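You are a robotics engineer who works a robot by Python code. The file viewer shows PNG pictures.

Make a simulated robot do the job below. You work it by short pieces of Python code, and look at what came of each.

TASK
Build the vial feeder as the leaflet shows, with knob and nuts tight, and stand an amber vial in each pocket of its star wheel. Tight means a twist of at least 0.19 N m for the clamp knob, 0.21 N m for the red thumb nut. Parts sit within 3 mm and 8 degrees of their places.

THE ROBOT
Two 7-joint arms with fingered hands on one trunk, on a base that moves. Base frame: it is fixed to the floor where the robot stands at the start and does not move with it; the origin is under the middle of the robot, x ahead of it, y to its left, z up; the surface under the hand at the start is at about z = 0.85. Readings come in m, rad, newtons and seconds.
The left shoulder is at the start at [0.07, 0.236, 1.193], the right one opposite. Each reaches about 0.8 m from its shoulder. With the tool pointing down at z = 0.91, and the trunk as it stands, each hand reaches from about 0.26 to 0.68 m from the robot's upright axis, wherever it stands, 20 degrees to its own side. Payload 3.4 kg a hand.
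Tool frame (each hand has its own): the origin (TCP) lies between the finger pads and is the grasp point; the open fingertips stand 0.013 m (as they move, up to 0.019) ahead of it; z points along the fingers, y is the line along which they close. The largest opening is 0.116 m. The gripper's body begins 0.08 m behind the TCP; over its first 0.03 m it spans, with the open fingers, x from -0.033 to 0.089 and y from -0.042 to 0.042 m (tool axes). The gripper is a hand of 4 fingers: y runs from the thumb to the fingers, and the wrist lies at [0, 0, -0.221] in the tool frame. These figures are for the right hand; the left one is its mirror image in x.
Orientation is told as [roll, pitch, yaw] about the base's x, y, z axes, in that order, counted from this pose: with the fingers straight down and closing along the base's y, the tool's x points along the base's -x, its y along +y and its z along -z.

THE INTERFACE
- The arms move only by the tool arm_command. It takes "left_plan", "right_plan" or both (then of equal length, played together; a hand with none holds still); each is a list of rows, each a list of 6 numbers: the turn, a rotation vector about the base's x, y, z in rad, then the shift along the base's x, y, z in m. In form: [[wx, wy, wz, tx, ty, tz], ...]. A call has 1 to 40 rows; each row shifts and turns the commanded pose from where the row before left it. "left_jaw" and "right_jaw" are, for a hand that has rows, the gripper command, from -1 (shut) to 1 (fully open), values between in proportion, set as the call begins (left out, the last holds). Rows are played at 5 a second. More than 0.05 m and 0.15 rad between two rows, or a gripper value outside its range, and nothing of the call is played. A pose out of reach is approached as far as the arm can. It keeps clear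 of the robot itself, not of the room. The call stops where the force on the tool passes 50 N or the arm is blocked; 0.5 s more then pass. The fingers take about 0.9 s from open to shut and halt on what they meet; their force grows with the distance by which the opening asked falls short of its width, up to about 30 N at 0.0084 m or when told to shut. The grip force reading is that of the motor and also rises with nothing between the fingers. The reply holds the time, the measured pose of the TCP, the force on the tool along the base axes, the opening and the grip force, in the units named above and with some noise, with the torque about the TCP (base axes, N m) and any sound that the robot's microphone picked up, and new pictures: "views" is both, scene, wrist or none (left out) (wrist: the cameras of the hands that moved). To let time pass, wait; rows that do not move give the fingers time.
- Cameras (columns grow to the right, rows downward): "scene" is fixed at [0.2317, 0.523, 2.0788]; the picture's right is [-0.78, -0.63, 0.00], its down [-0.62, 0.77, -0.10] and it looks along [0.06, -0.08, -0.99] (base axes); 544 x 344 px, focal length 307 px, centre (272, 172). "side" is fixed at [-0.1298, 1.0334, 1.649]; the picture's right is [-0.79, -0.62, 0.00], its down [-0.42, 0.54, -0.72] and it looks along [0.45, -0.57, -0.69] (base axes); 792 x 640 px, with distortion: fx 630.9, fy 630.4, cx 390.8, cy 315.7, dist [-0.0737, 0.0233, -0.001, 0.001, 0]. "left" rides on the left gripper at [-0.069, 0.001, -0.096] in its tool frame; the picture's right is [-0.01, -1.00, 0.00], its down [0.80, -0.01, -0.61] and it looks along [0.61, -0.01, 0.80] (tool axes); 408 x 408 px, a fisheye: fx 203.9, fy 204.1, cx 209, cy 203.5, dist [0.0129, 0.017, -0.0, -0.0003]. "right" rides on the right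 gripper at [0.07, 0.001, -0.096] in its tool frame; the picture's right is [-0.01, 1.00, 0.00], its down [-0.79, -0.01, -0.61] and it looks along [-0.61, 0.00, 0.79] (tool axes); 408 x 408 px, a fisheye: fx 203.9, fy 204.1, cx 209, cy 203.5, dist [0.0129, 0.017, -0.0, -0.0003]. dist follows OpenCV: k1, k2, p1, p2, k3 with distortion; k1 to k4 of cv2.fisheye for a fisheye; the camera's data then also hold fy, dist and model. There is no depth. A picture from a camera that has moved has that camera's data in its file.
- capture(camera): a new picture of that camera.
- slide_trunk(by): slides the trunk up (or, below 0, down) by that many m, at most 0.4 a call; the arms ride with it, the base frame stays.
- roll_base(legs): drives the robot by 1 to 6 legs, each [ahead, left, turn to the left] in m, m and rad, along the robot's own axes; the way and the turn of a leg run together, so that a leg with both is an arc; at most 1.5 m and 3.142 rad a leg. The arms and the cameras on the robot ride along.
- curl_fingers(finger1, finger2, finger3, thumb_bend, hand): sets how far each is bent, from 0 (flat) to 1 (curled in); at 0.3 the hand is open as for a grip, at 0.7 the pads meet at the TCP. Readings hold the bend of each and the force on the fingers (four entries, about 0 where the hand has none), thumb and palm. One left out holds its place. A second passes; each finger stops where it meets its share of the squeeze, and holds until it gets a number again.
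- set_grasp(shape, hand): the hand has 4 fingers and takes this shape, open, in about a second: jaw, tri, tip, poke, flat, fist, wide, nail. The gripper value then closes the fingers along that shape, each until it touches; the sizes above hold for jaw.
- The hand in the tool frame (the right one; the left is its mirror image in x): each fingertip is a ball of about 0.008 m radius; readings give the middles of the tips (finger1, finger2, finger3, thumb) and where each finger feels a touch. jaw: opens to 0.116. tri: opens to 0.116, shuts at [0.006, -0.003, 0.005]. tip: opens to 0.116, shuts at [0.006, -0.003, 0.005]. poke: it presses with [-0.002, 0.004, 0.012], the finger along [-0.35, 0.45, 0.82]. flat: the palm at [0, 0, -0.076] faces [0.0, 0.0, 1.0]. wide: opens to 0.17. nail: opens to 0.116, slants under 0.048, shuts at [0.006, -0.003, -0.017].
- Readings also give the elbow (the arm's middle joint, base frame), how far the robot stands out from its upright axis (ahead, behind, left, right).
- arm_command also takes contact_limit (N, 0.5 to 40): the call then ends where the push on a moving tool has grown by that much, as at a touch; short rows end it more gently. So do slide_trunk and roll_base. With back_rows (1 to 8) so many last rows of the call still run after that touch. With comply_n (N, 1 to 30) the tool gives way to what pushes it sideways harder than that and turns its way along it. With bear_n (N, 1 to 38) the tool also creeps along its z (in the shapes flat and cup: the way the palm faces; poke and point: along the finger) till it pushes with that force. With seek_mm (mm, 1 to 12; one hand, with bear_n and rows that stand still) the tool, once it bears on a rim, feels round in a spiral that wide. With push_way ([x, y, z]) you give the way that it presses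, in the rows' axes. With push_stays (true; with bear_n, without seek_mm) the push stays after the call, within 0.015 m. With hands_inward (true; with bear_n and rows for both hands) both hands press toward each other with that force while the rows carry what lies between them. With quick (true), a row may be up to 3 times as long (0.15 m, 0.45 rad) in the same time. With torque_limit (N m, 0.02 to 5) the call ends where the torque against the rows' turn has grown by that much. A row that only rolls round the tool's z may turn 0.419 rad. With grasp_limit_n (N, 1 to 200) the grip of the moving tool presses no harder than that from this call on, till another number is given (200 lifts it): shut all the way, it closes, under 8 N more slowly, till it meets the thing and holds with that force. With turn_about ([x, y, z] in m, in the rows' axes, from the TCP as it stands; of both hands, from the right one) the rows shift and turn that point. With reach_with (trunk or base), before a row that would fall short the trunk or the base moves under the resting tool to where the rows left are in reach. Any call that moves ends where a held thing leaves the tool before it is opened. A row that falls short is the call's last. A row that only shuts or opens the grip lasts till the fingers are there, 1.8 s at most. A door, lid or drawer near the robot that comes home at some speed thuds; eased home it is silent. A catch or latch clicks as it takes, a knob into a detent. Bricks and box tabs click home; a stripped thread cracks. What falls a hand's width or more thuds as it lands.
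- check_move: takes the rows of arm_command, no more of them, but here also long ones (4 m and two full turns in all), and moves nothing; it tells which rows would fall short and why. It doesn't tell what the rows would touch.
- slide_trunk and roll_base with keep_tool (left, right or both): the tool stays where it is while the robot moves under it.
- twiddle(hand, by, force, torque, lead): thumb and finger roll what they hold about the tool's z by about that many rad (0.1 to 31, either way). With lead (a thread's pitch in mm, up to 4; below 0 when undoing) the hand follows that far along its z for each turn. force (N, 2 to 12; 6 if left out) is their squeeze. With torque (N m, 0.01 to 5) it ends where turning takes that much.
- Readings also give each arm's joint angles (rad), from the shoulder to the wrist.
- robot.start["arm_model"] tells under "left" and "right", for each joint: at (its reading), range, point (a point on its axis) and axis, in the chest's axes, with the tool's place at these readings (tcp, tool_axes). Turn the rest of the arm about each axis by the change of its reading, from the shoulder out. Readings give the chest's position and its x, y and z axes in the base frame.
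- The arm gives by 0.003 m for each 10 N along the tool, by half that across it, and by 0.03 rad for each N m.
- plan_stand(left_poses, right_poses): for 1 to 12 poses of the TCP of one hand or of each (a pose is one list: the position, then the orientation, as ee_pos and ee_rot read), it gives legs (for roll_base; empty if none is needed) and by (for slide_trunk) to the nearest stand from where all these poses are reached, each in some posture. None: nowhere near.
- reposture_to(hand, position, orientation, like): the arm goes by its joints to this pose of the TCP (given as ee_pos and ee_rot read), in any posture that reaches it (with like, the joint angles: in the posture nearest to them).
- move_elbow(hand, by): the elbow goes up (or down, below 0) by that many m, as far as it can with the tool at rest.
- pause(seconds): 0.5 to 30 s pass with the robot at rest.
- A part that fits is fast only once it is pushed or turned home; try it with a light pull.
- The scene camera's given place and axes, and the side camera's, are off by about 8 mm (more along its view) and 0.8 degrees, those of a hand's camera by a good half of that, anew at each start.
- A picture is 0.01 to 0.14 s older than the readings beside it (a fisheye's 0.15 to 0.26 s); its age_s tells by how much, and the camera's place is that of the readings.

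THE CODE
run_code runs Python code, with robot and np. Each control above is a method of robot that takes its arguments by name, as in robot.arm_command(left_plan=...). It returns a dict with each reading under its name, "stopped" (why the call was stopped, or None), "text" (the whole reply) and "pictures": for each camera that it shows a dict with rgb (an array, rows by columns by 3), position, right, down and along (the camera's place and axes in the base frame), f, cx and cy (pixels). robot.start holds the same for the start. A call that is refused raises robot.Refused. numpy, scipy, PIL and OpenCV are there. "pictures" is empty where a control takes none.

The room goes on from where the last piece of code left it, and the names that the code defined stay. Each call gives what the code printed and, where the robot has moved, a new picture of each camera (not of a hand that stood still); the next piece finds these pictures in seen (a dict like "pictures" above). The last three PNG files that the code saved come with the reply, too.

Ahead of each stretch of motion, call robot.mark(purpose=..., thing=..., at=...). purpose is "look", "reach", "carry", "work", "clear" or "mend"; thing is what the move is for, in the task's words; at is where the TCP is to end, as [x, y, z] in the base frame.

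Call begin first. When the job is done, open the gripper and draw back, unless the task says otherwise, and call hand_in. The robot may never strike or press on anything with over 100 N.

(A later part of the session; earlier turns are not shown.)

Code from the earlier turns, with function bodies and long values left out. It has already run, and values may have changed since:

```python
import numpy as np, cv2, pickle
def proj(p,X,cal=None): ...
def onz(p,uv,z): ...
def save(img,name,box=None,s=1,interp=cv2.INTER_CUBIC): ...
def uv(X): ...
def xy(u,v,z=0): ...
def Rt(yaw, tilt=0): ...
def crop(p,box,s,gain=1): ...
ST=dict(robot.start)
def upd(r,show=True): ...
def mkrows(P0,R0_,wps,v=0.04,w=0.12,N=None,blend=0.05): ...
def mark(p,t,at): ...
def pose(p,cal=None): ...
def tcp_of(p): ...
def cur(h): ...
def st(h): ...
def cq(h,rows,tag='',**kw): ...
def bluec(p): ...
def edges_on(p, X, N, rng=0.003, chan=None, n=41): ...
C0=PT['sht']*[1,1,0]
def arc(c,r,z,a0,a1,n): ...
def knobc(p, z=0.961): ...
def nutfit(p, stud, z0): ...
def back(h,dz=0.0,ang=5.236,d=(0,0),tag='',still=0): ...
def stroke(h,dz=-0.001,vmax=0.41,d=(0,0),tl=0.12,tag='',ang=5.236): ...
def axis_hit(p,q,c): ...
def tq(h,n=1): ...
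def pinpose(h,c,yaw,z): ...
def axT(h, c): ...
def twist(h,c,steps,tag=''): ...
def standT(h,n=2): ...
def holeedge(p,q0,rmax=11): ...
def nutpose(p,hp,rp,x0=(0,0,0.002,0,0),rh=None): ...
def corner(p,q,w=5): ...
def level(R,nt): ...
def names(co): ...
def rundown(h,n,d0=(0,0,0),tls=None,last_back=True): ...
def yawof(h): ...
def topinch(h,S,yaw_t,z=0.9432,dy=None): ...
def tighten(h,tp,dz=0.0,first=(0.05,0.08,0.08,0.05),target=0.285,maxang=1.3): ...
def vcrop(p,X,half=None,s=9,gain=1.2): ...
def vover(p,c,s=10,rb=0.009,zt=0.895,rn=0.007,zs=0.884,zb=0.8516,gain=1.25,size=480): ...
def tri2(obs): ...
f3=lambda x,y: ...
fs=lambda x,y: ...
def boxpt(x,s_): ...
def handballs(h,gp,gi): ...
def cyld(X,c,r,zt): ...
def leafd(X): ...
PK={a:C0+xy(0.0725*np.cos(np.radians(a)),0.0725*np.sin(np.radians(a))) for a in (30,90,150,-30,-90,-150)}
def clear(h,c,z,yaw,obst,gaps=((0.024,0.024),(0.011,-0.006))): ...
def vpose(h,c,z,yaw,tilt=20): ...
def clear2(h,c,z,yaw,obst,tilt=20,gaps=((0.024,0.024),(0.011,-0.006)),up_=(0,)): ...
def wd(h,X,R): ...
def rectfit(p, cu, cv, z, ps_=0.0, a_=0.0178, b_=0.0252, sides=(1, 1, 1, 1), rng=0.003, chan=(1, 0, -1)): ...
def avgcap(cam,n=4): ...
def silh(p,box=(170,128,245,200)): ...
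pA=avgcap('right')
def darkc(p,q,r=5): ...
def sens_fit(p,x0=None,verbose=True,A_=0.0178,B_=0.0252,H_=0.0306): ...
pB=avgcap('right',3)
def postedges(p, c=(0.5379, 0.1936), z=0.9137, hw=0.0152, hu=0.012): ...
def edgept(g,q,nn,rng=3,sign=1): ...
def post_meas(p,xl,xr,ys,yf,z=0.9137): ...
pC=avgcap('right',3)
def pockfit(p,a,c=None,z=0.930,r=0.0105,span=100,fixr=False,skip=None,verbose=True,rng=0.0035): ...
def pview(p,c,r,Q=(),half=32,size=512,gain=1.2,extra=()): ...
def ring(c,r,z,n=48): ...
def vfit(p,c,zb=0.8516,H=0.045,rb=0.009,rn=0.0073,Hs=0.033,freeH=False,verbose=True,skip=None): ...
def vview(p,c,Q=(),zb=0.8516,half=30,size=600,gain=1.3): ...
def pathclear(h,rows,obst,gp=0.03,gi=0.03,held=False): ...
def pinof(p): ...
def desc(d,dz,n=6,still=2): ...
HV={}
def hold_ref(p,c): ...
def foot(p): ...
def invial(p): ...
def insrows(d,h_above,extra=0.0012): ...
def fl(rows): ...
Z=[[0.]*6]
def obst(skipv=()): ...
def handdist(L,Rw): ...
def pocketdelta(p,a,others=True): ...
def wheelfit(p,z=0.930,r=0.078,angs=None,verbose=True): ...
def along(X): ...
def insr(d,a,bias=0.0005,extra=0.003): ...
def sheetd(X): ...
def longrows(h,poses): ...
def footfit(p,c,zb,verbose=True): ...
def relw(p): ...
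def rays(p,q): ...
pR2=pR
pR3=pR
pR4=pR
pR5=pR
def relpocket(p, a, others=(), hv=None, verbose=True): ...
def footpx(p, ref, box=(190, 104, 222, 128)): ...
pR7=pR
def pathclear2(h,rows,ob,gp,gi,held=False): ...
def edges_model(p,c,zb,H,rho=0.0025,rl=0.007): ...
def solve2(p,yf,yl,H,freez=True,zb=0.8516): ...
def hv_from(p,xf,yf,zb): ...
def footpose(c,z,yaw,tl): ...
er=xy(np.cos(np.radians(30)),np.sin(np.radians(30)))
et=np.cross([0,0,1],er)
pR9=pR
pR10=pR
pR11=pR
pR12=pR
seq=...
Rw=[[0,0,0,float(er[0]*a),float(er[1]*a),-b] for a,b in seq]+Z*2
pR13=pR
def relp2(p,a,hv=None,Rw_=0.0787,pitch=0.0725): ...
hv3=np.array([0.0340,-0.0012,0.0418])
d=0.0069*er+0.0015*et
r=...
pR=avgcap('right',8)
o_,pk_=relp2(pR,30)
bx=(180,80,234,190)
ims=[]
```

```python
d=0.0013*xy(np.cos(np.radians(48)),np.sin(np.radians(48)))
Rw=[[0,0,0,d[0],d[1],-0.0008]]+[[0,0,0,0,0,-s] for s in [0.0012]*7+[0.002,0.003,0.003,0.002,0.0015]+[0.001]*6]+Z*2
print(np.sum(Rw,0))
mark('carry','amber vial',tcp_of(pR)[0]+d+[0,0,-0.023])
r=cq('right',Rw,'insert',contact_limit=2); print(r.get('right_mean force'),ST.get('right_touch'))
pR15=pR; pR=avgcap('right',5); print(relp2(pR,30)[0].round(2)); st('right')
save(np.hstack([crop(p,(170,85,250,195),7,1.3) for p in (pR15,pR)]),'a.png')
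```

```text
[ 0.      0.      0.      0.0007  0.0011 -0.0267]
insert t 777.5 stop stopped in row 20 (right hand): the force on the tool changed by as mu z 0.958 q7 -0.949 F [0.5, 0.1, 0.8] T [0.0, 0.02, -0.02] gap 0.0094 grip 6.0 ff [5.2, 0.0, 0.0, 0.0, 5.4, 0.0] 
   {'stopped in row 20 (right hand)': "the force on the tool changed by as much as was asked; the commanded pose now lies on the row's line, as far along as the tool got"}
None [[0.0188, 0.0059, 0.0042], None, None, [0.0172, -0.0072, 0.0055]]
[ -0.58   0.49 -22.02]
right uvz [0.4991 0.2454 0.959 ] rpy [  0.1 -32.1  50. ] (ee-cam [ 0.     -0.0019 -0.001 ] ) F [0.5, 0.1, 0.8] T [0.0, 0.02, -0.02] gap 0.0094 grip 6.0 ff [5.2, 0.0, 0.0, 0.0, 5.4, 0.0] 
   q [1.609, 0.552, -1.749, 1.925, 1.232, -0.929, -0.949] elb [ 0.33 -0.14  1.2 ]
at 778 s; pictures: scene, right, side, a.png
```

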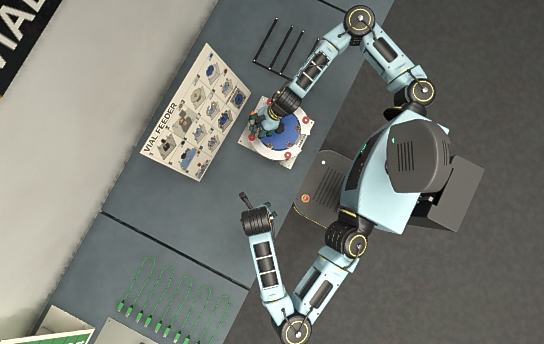

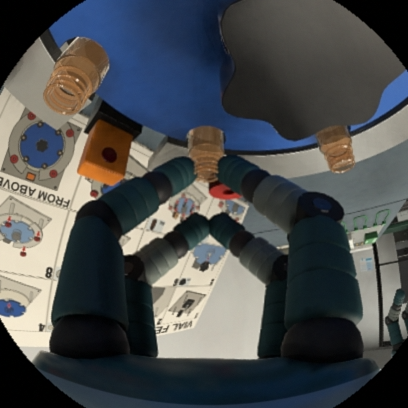

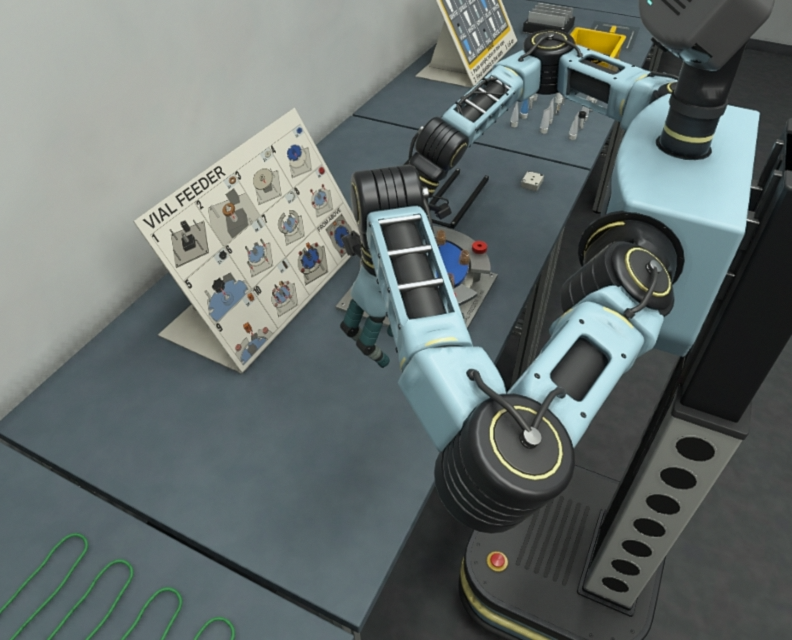

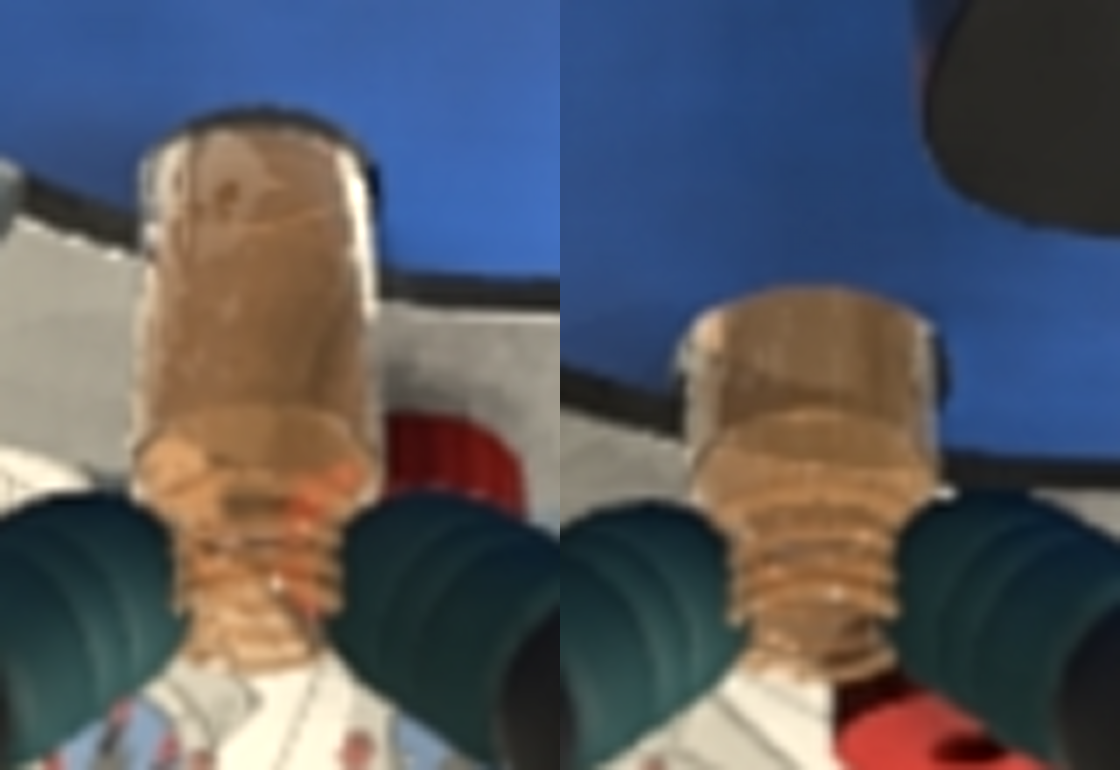

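```python
PLACED=[90,-150,150,-90,-30,30]
for a in PK: PK[a]=C0*[1,1,0]+xy(0.0726*np.cos(np.radians(a)),0.0726*np.sin(np.radians(a)))
Pr,Rr=cur('right')
WR=[(Pr+[0,0,0.05],Rr,0.02),(xy(0.39,0.06,1.12),Rt(70,-25))]
Rw=Z*3+fl(mkrows(Pr,Rr,WR,0.03,0.12,None,0.04))+Z*2
t=robot.check_move(right_plan=Rw)['text'].split('\n')[0]; print(len(Rw),t)
a_,b_=pathclear2('right',Rw,obst(),0.025,0.025); print(a_,b_,sep='\n')
assert 'every row' in t and a_[6:].min()>12
mark('clear','amber vial',WR[-1][0])
r=robot.arm_command(right_plan=Rw,right_jaw=-0.57); upd(r); print(r.get('heard'))
st('right')
pF=avgcap('right',6)
save(crop(pF,(100,20,320,190),5,1.25),'a.png')
psc=avgcap('scene',6); save(crop(psc,(230,85,330,185),9,1.0),'b.png')
```

```text
18 every row is in reach
[  3   3   3   3   9  30  43  49  60  72  88 108 123 140 156 164 166 166]
[114 114 114 116 123 136 152 169 185 200 215 230 245 261 276 285 287 287]
t 782.0 stopped: None
None
right uvz [0.391  0.0572 1.1215] rpy [  0.2 -25.   69.9] (ee-cam [-0.0008 -0.0005  0.0001] ) F [0.3, 0.0, -0.8] T [0.02, -0.04, 0.0] gap 0.0264 grip 0.1 ff [0.0, 0.0, 0.0, 0.0, 0.0, 0.0] 
   q [1.845, 1.264, -1.391, 2.255, 2.002, -1.424, -1.74] elb [ 0.19 -0.27  1.23]
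at 782 s; pictures: scene, right, side, a.png, b.png
```

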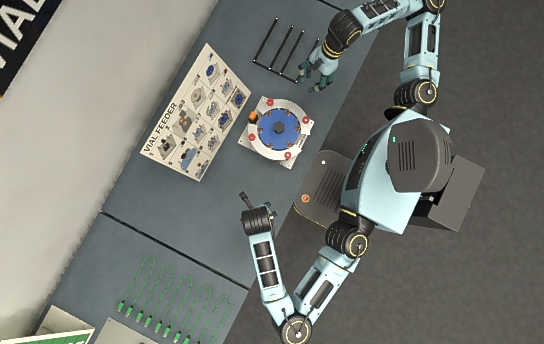

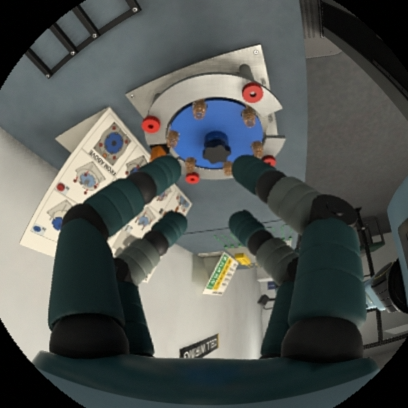

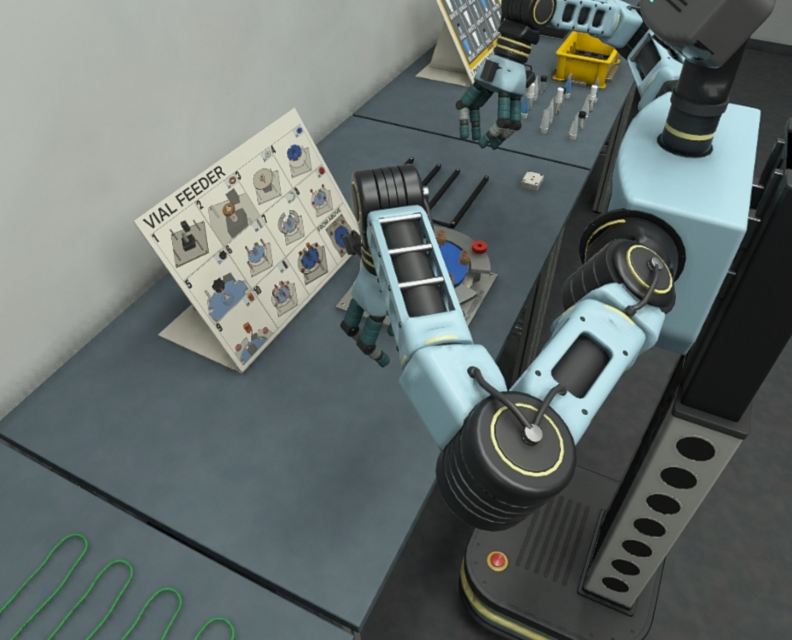

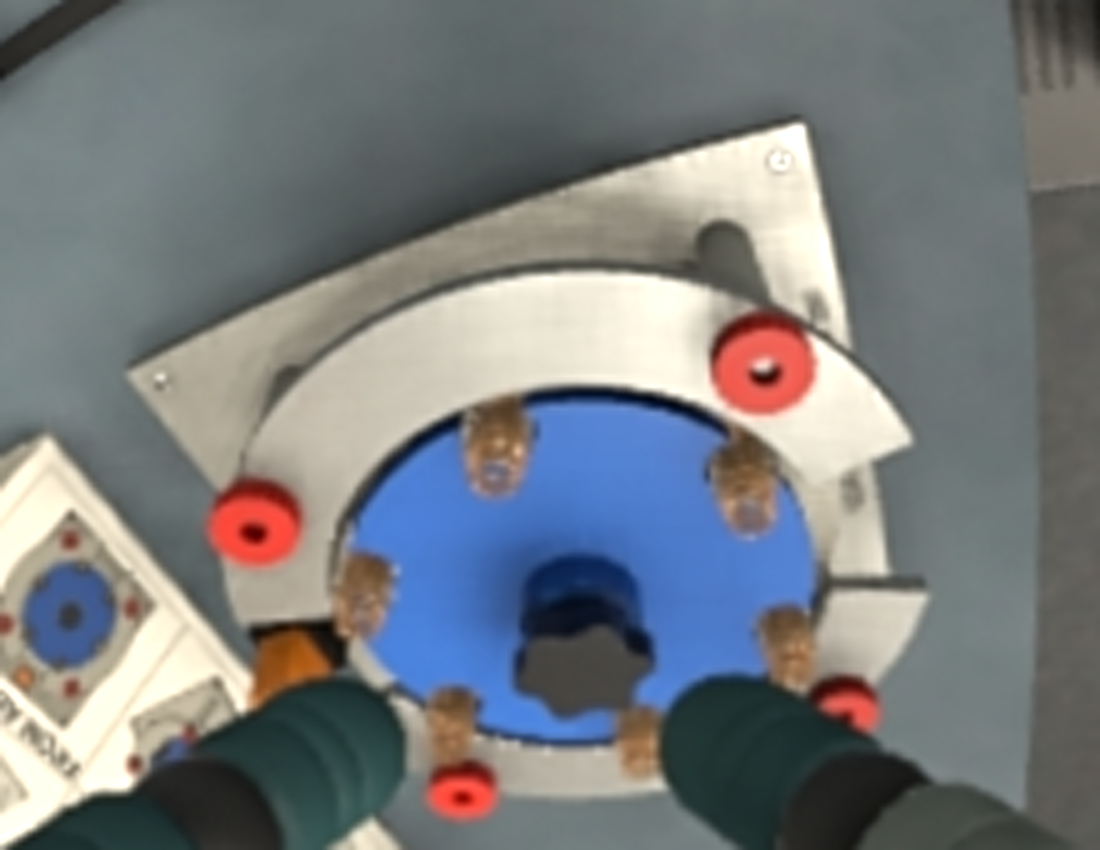

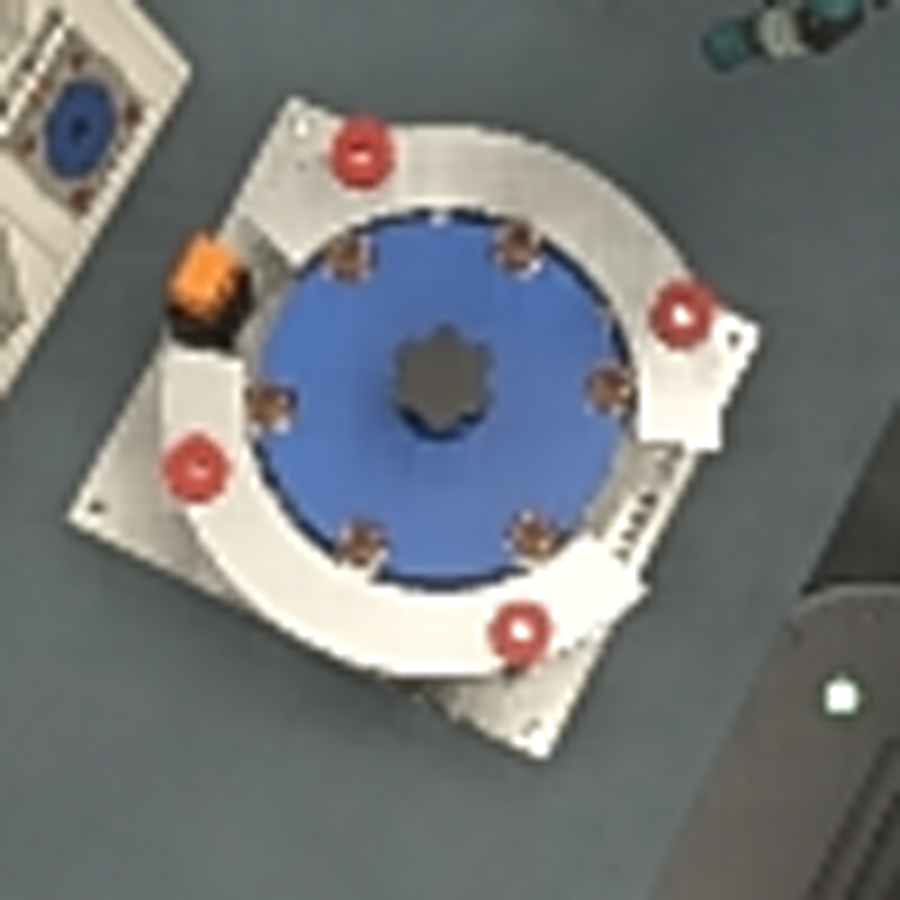

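```python
def overlay_final(p,box,s,cal=True):
    im=crop(p,box,s,1.25)
    cw,rw,Q=wheelfit(p,z=0.9255,r=0.0787,angs=np.arange(0,360,2)); t=pose(p)[1]; k=0.0787/rw; c=t+(cw-t)*k
    for a in PK:
        b=c+PK[a]-C0*[1,1,0]
        for z,r_,col in ((0.0,0.009,(0,255,255)),(0.0238,0.007,(0,255,0))):
            for q in proj(p,ring(b,r_,b[2]+z,40)): cv2.circle(im,(int((q[0]+0.5-box[0])*s),int((q[1]+0.5-box[1])*s)),1,col,-1)
    return im
save(overlay_final(pF,(155,88,275,182),10),'a.png')
ps=avgcap('side',6); save(crop(ps,(425,215,505,315),9,1.3),'b.png')
print(ST['left_finger_gap'],ST['right_finger_gap'],ST['left_finger forces'],ST['right_finger forces'])
```

```text
wheel [0.4285 0.1952 0.9255] r 0.0784 n 76 rms 0.47
0.0251 0.0264 [0.0, 0.0, 0.1, 0.1, 0.1, 0.0] [0.0, 0.0, 0.0, 0.0, 0.0, 0.0]
at 782 s; pictures: a.png, b.png
```

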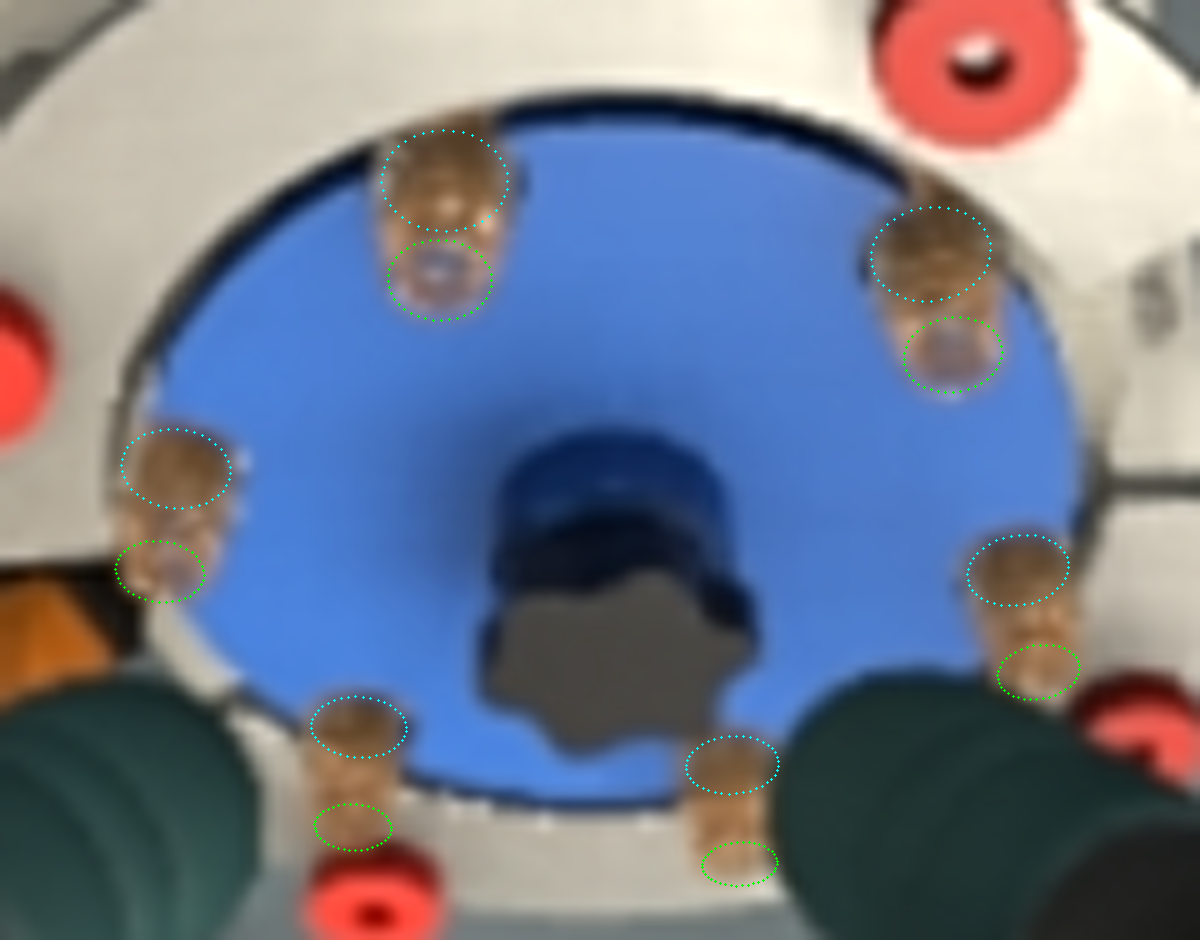

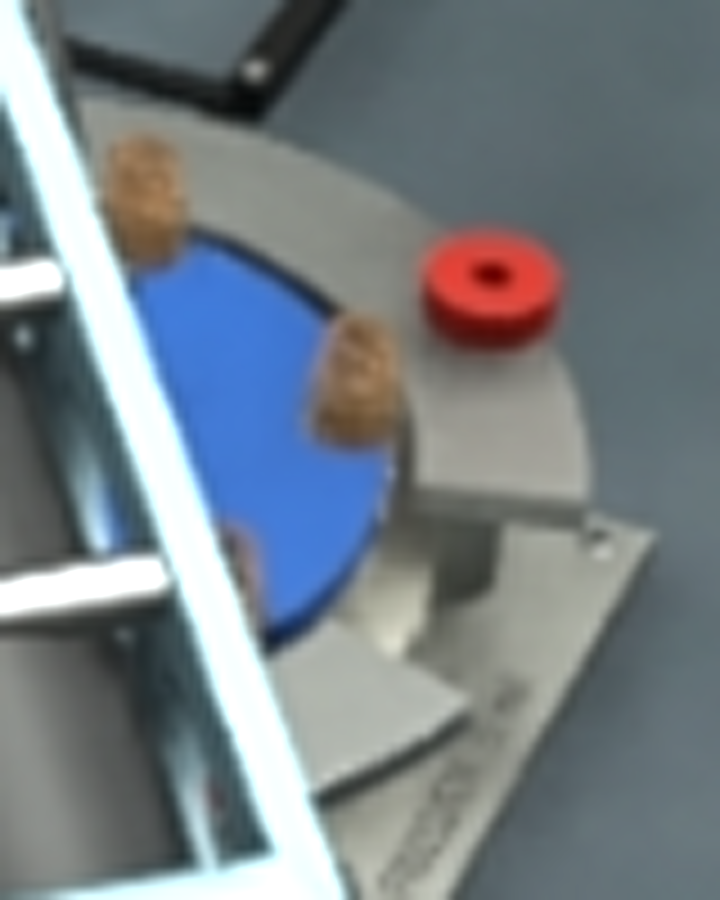

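```python
mark('clear','vial feeder',tcp_of(pF)[0])
r=robot.arm_command(left_plan=Z,right_plan=Z,left_jaw=1.0,right_jaw=1.0); upd(r); print(r.get('heard'),ST['left_finger_gap'],ST['right_finger_gap'],ST['left_ft_force'],ST['right_ft_force'])
pF2=avgcap('right',4); save(crop(pF2,(120,35,300,200),6,1.25),'a.png')
```

```text
t 783.8 stopped: None
None 0.1144 0.1155 [0.0, -0.1, 0.7] [-0.3, 0.1, 0.8]
at 784 s; pictures: scene, right, left, side, a.png
```

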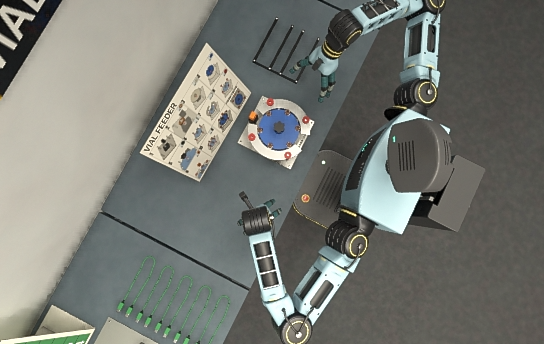

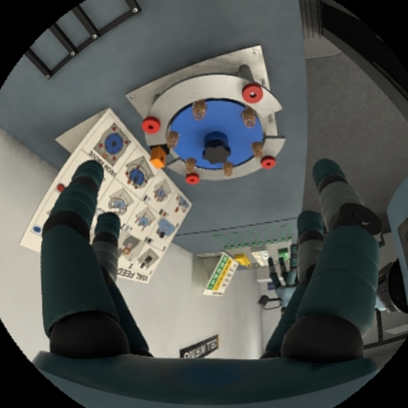

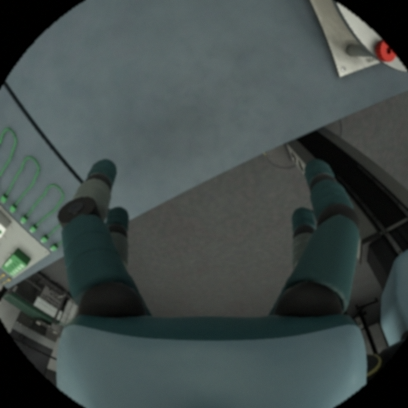

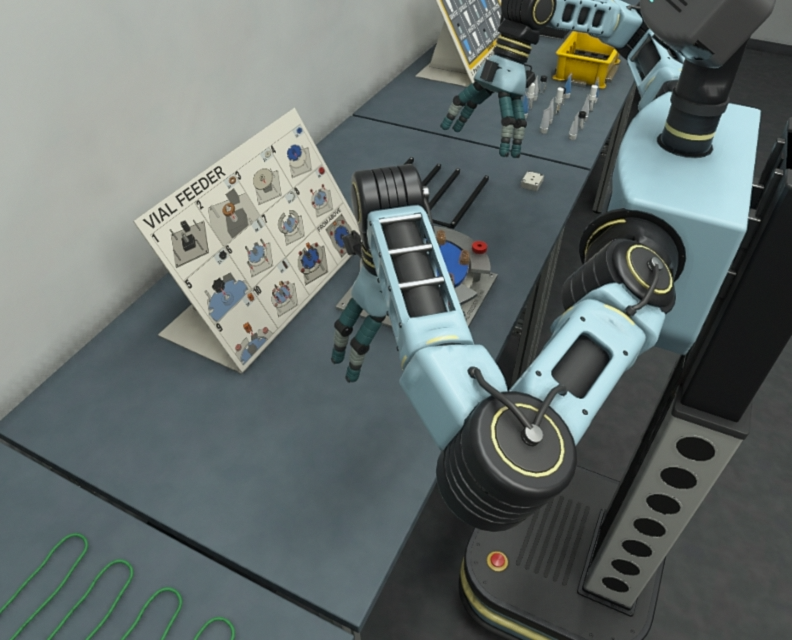

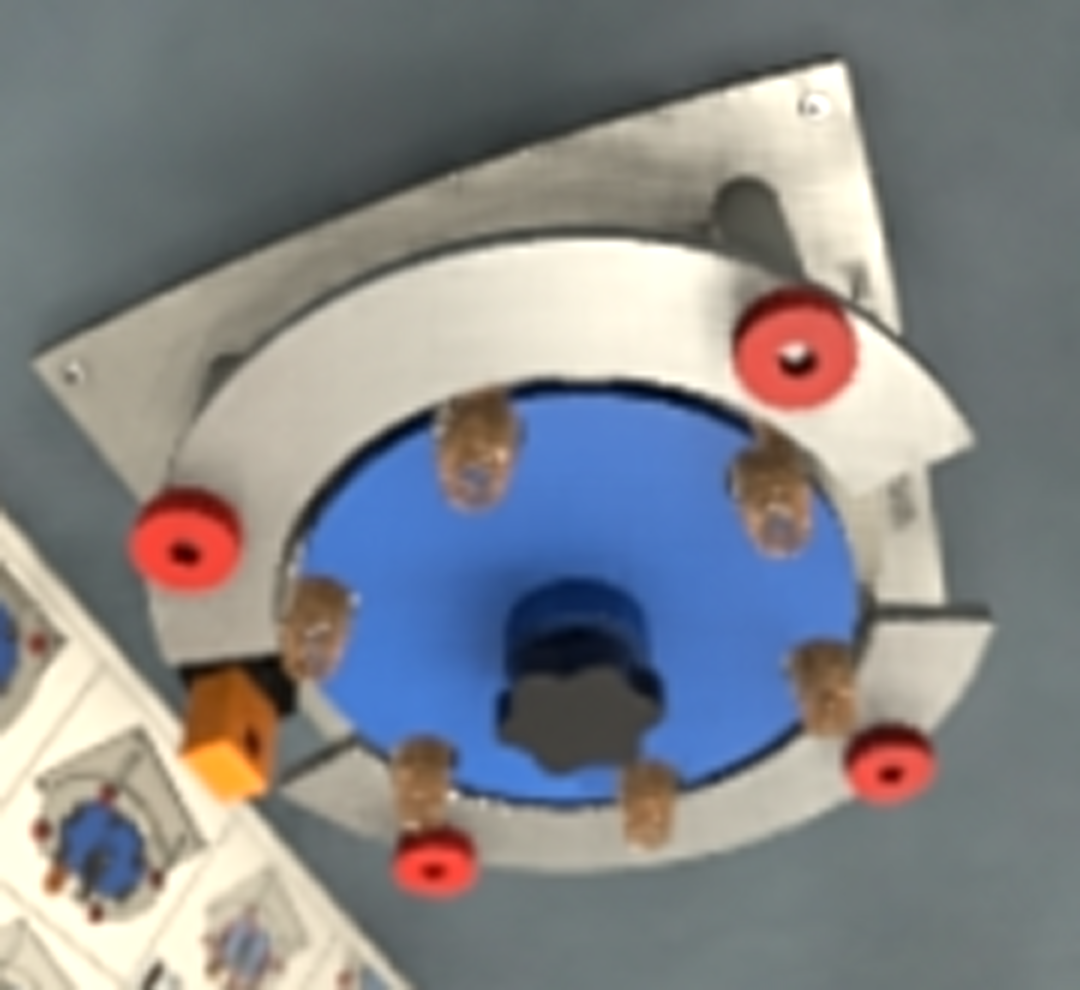

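Request:
hand_in()

```text
Handed in.
```

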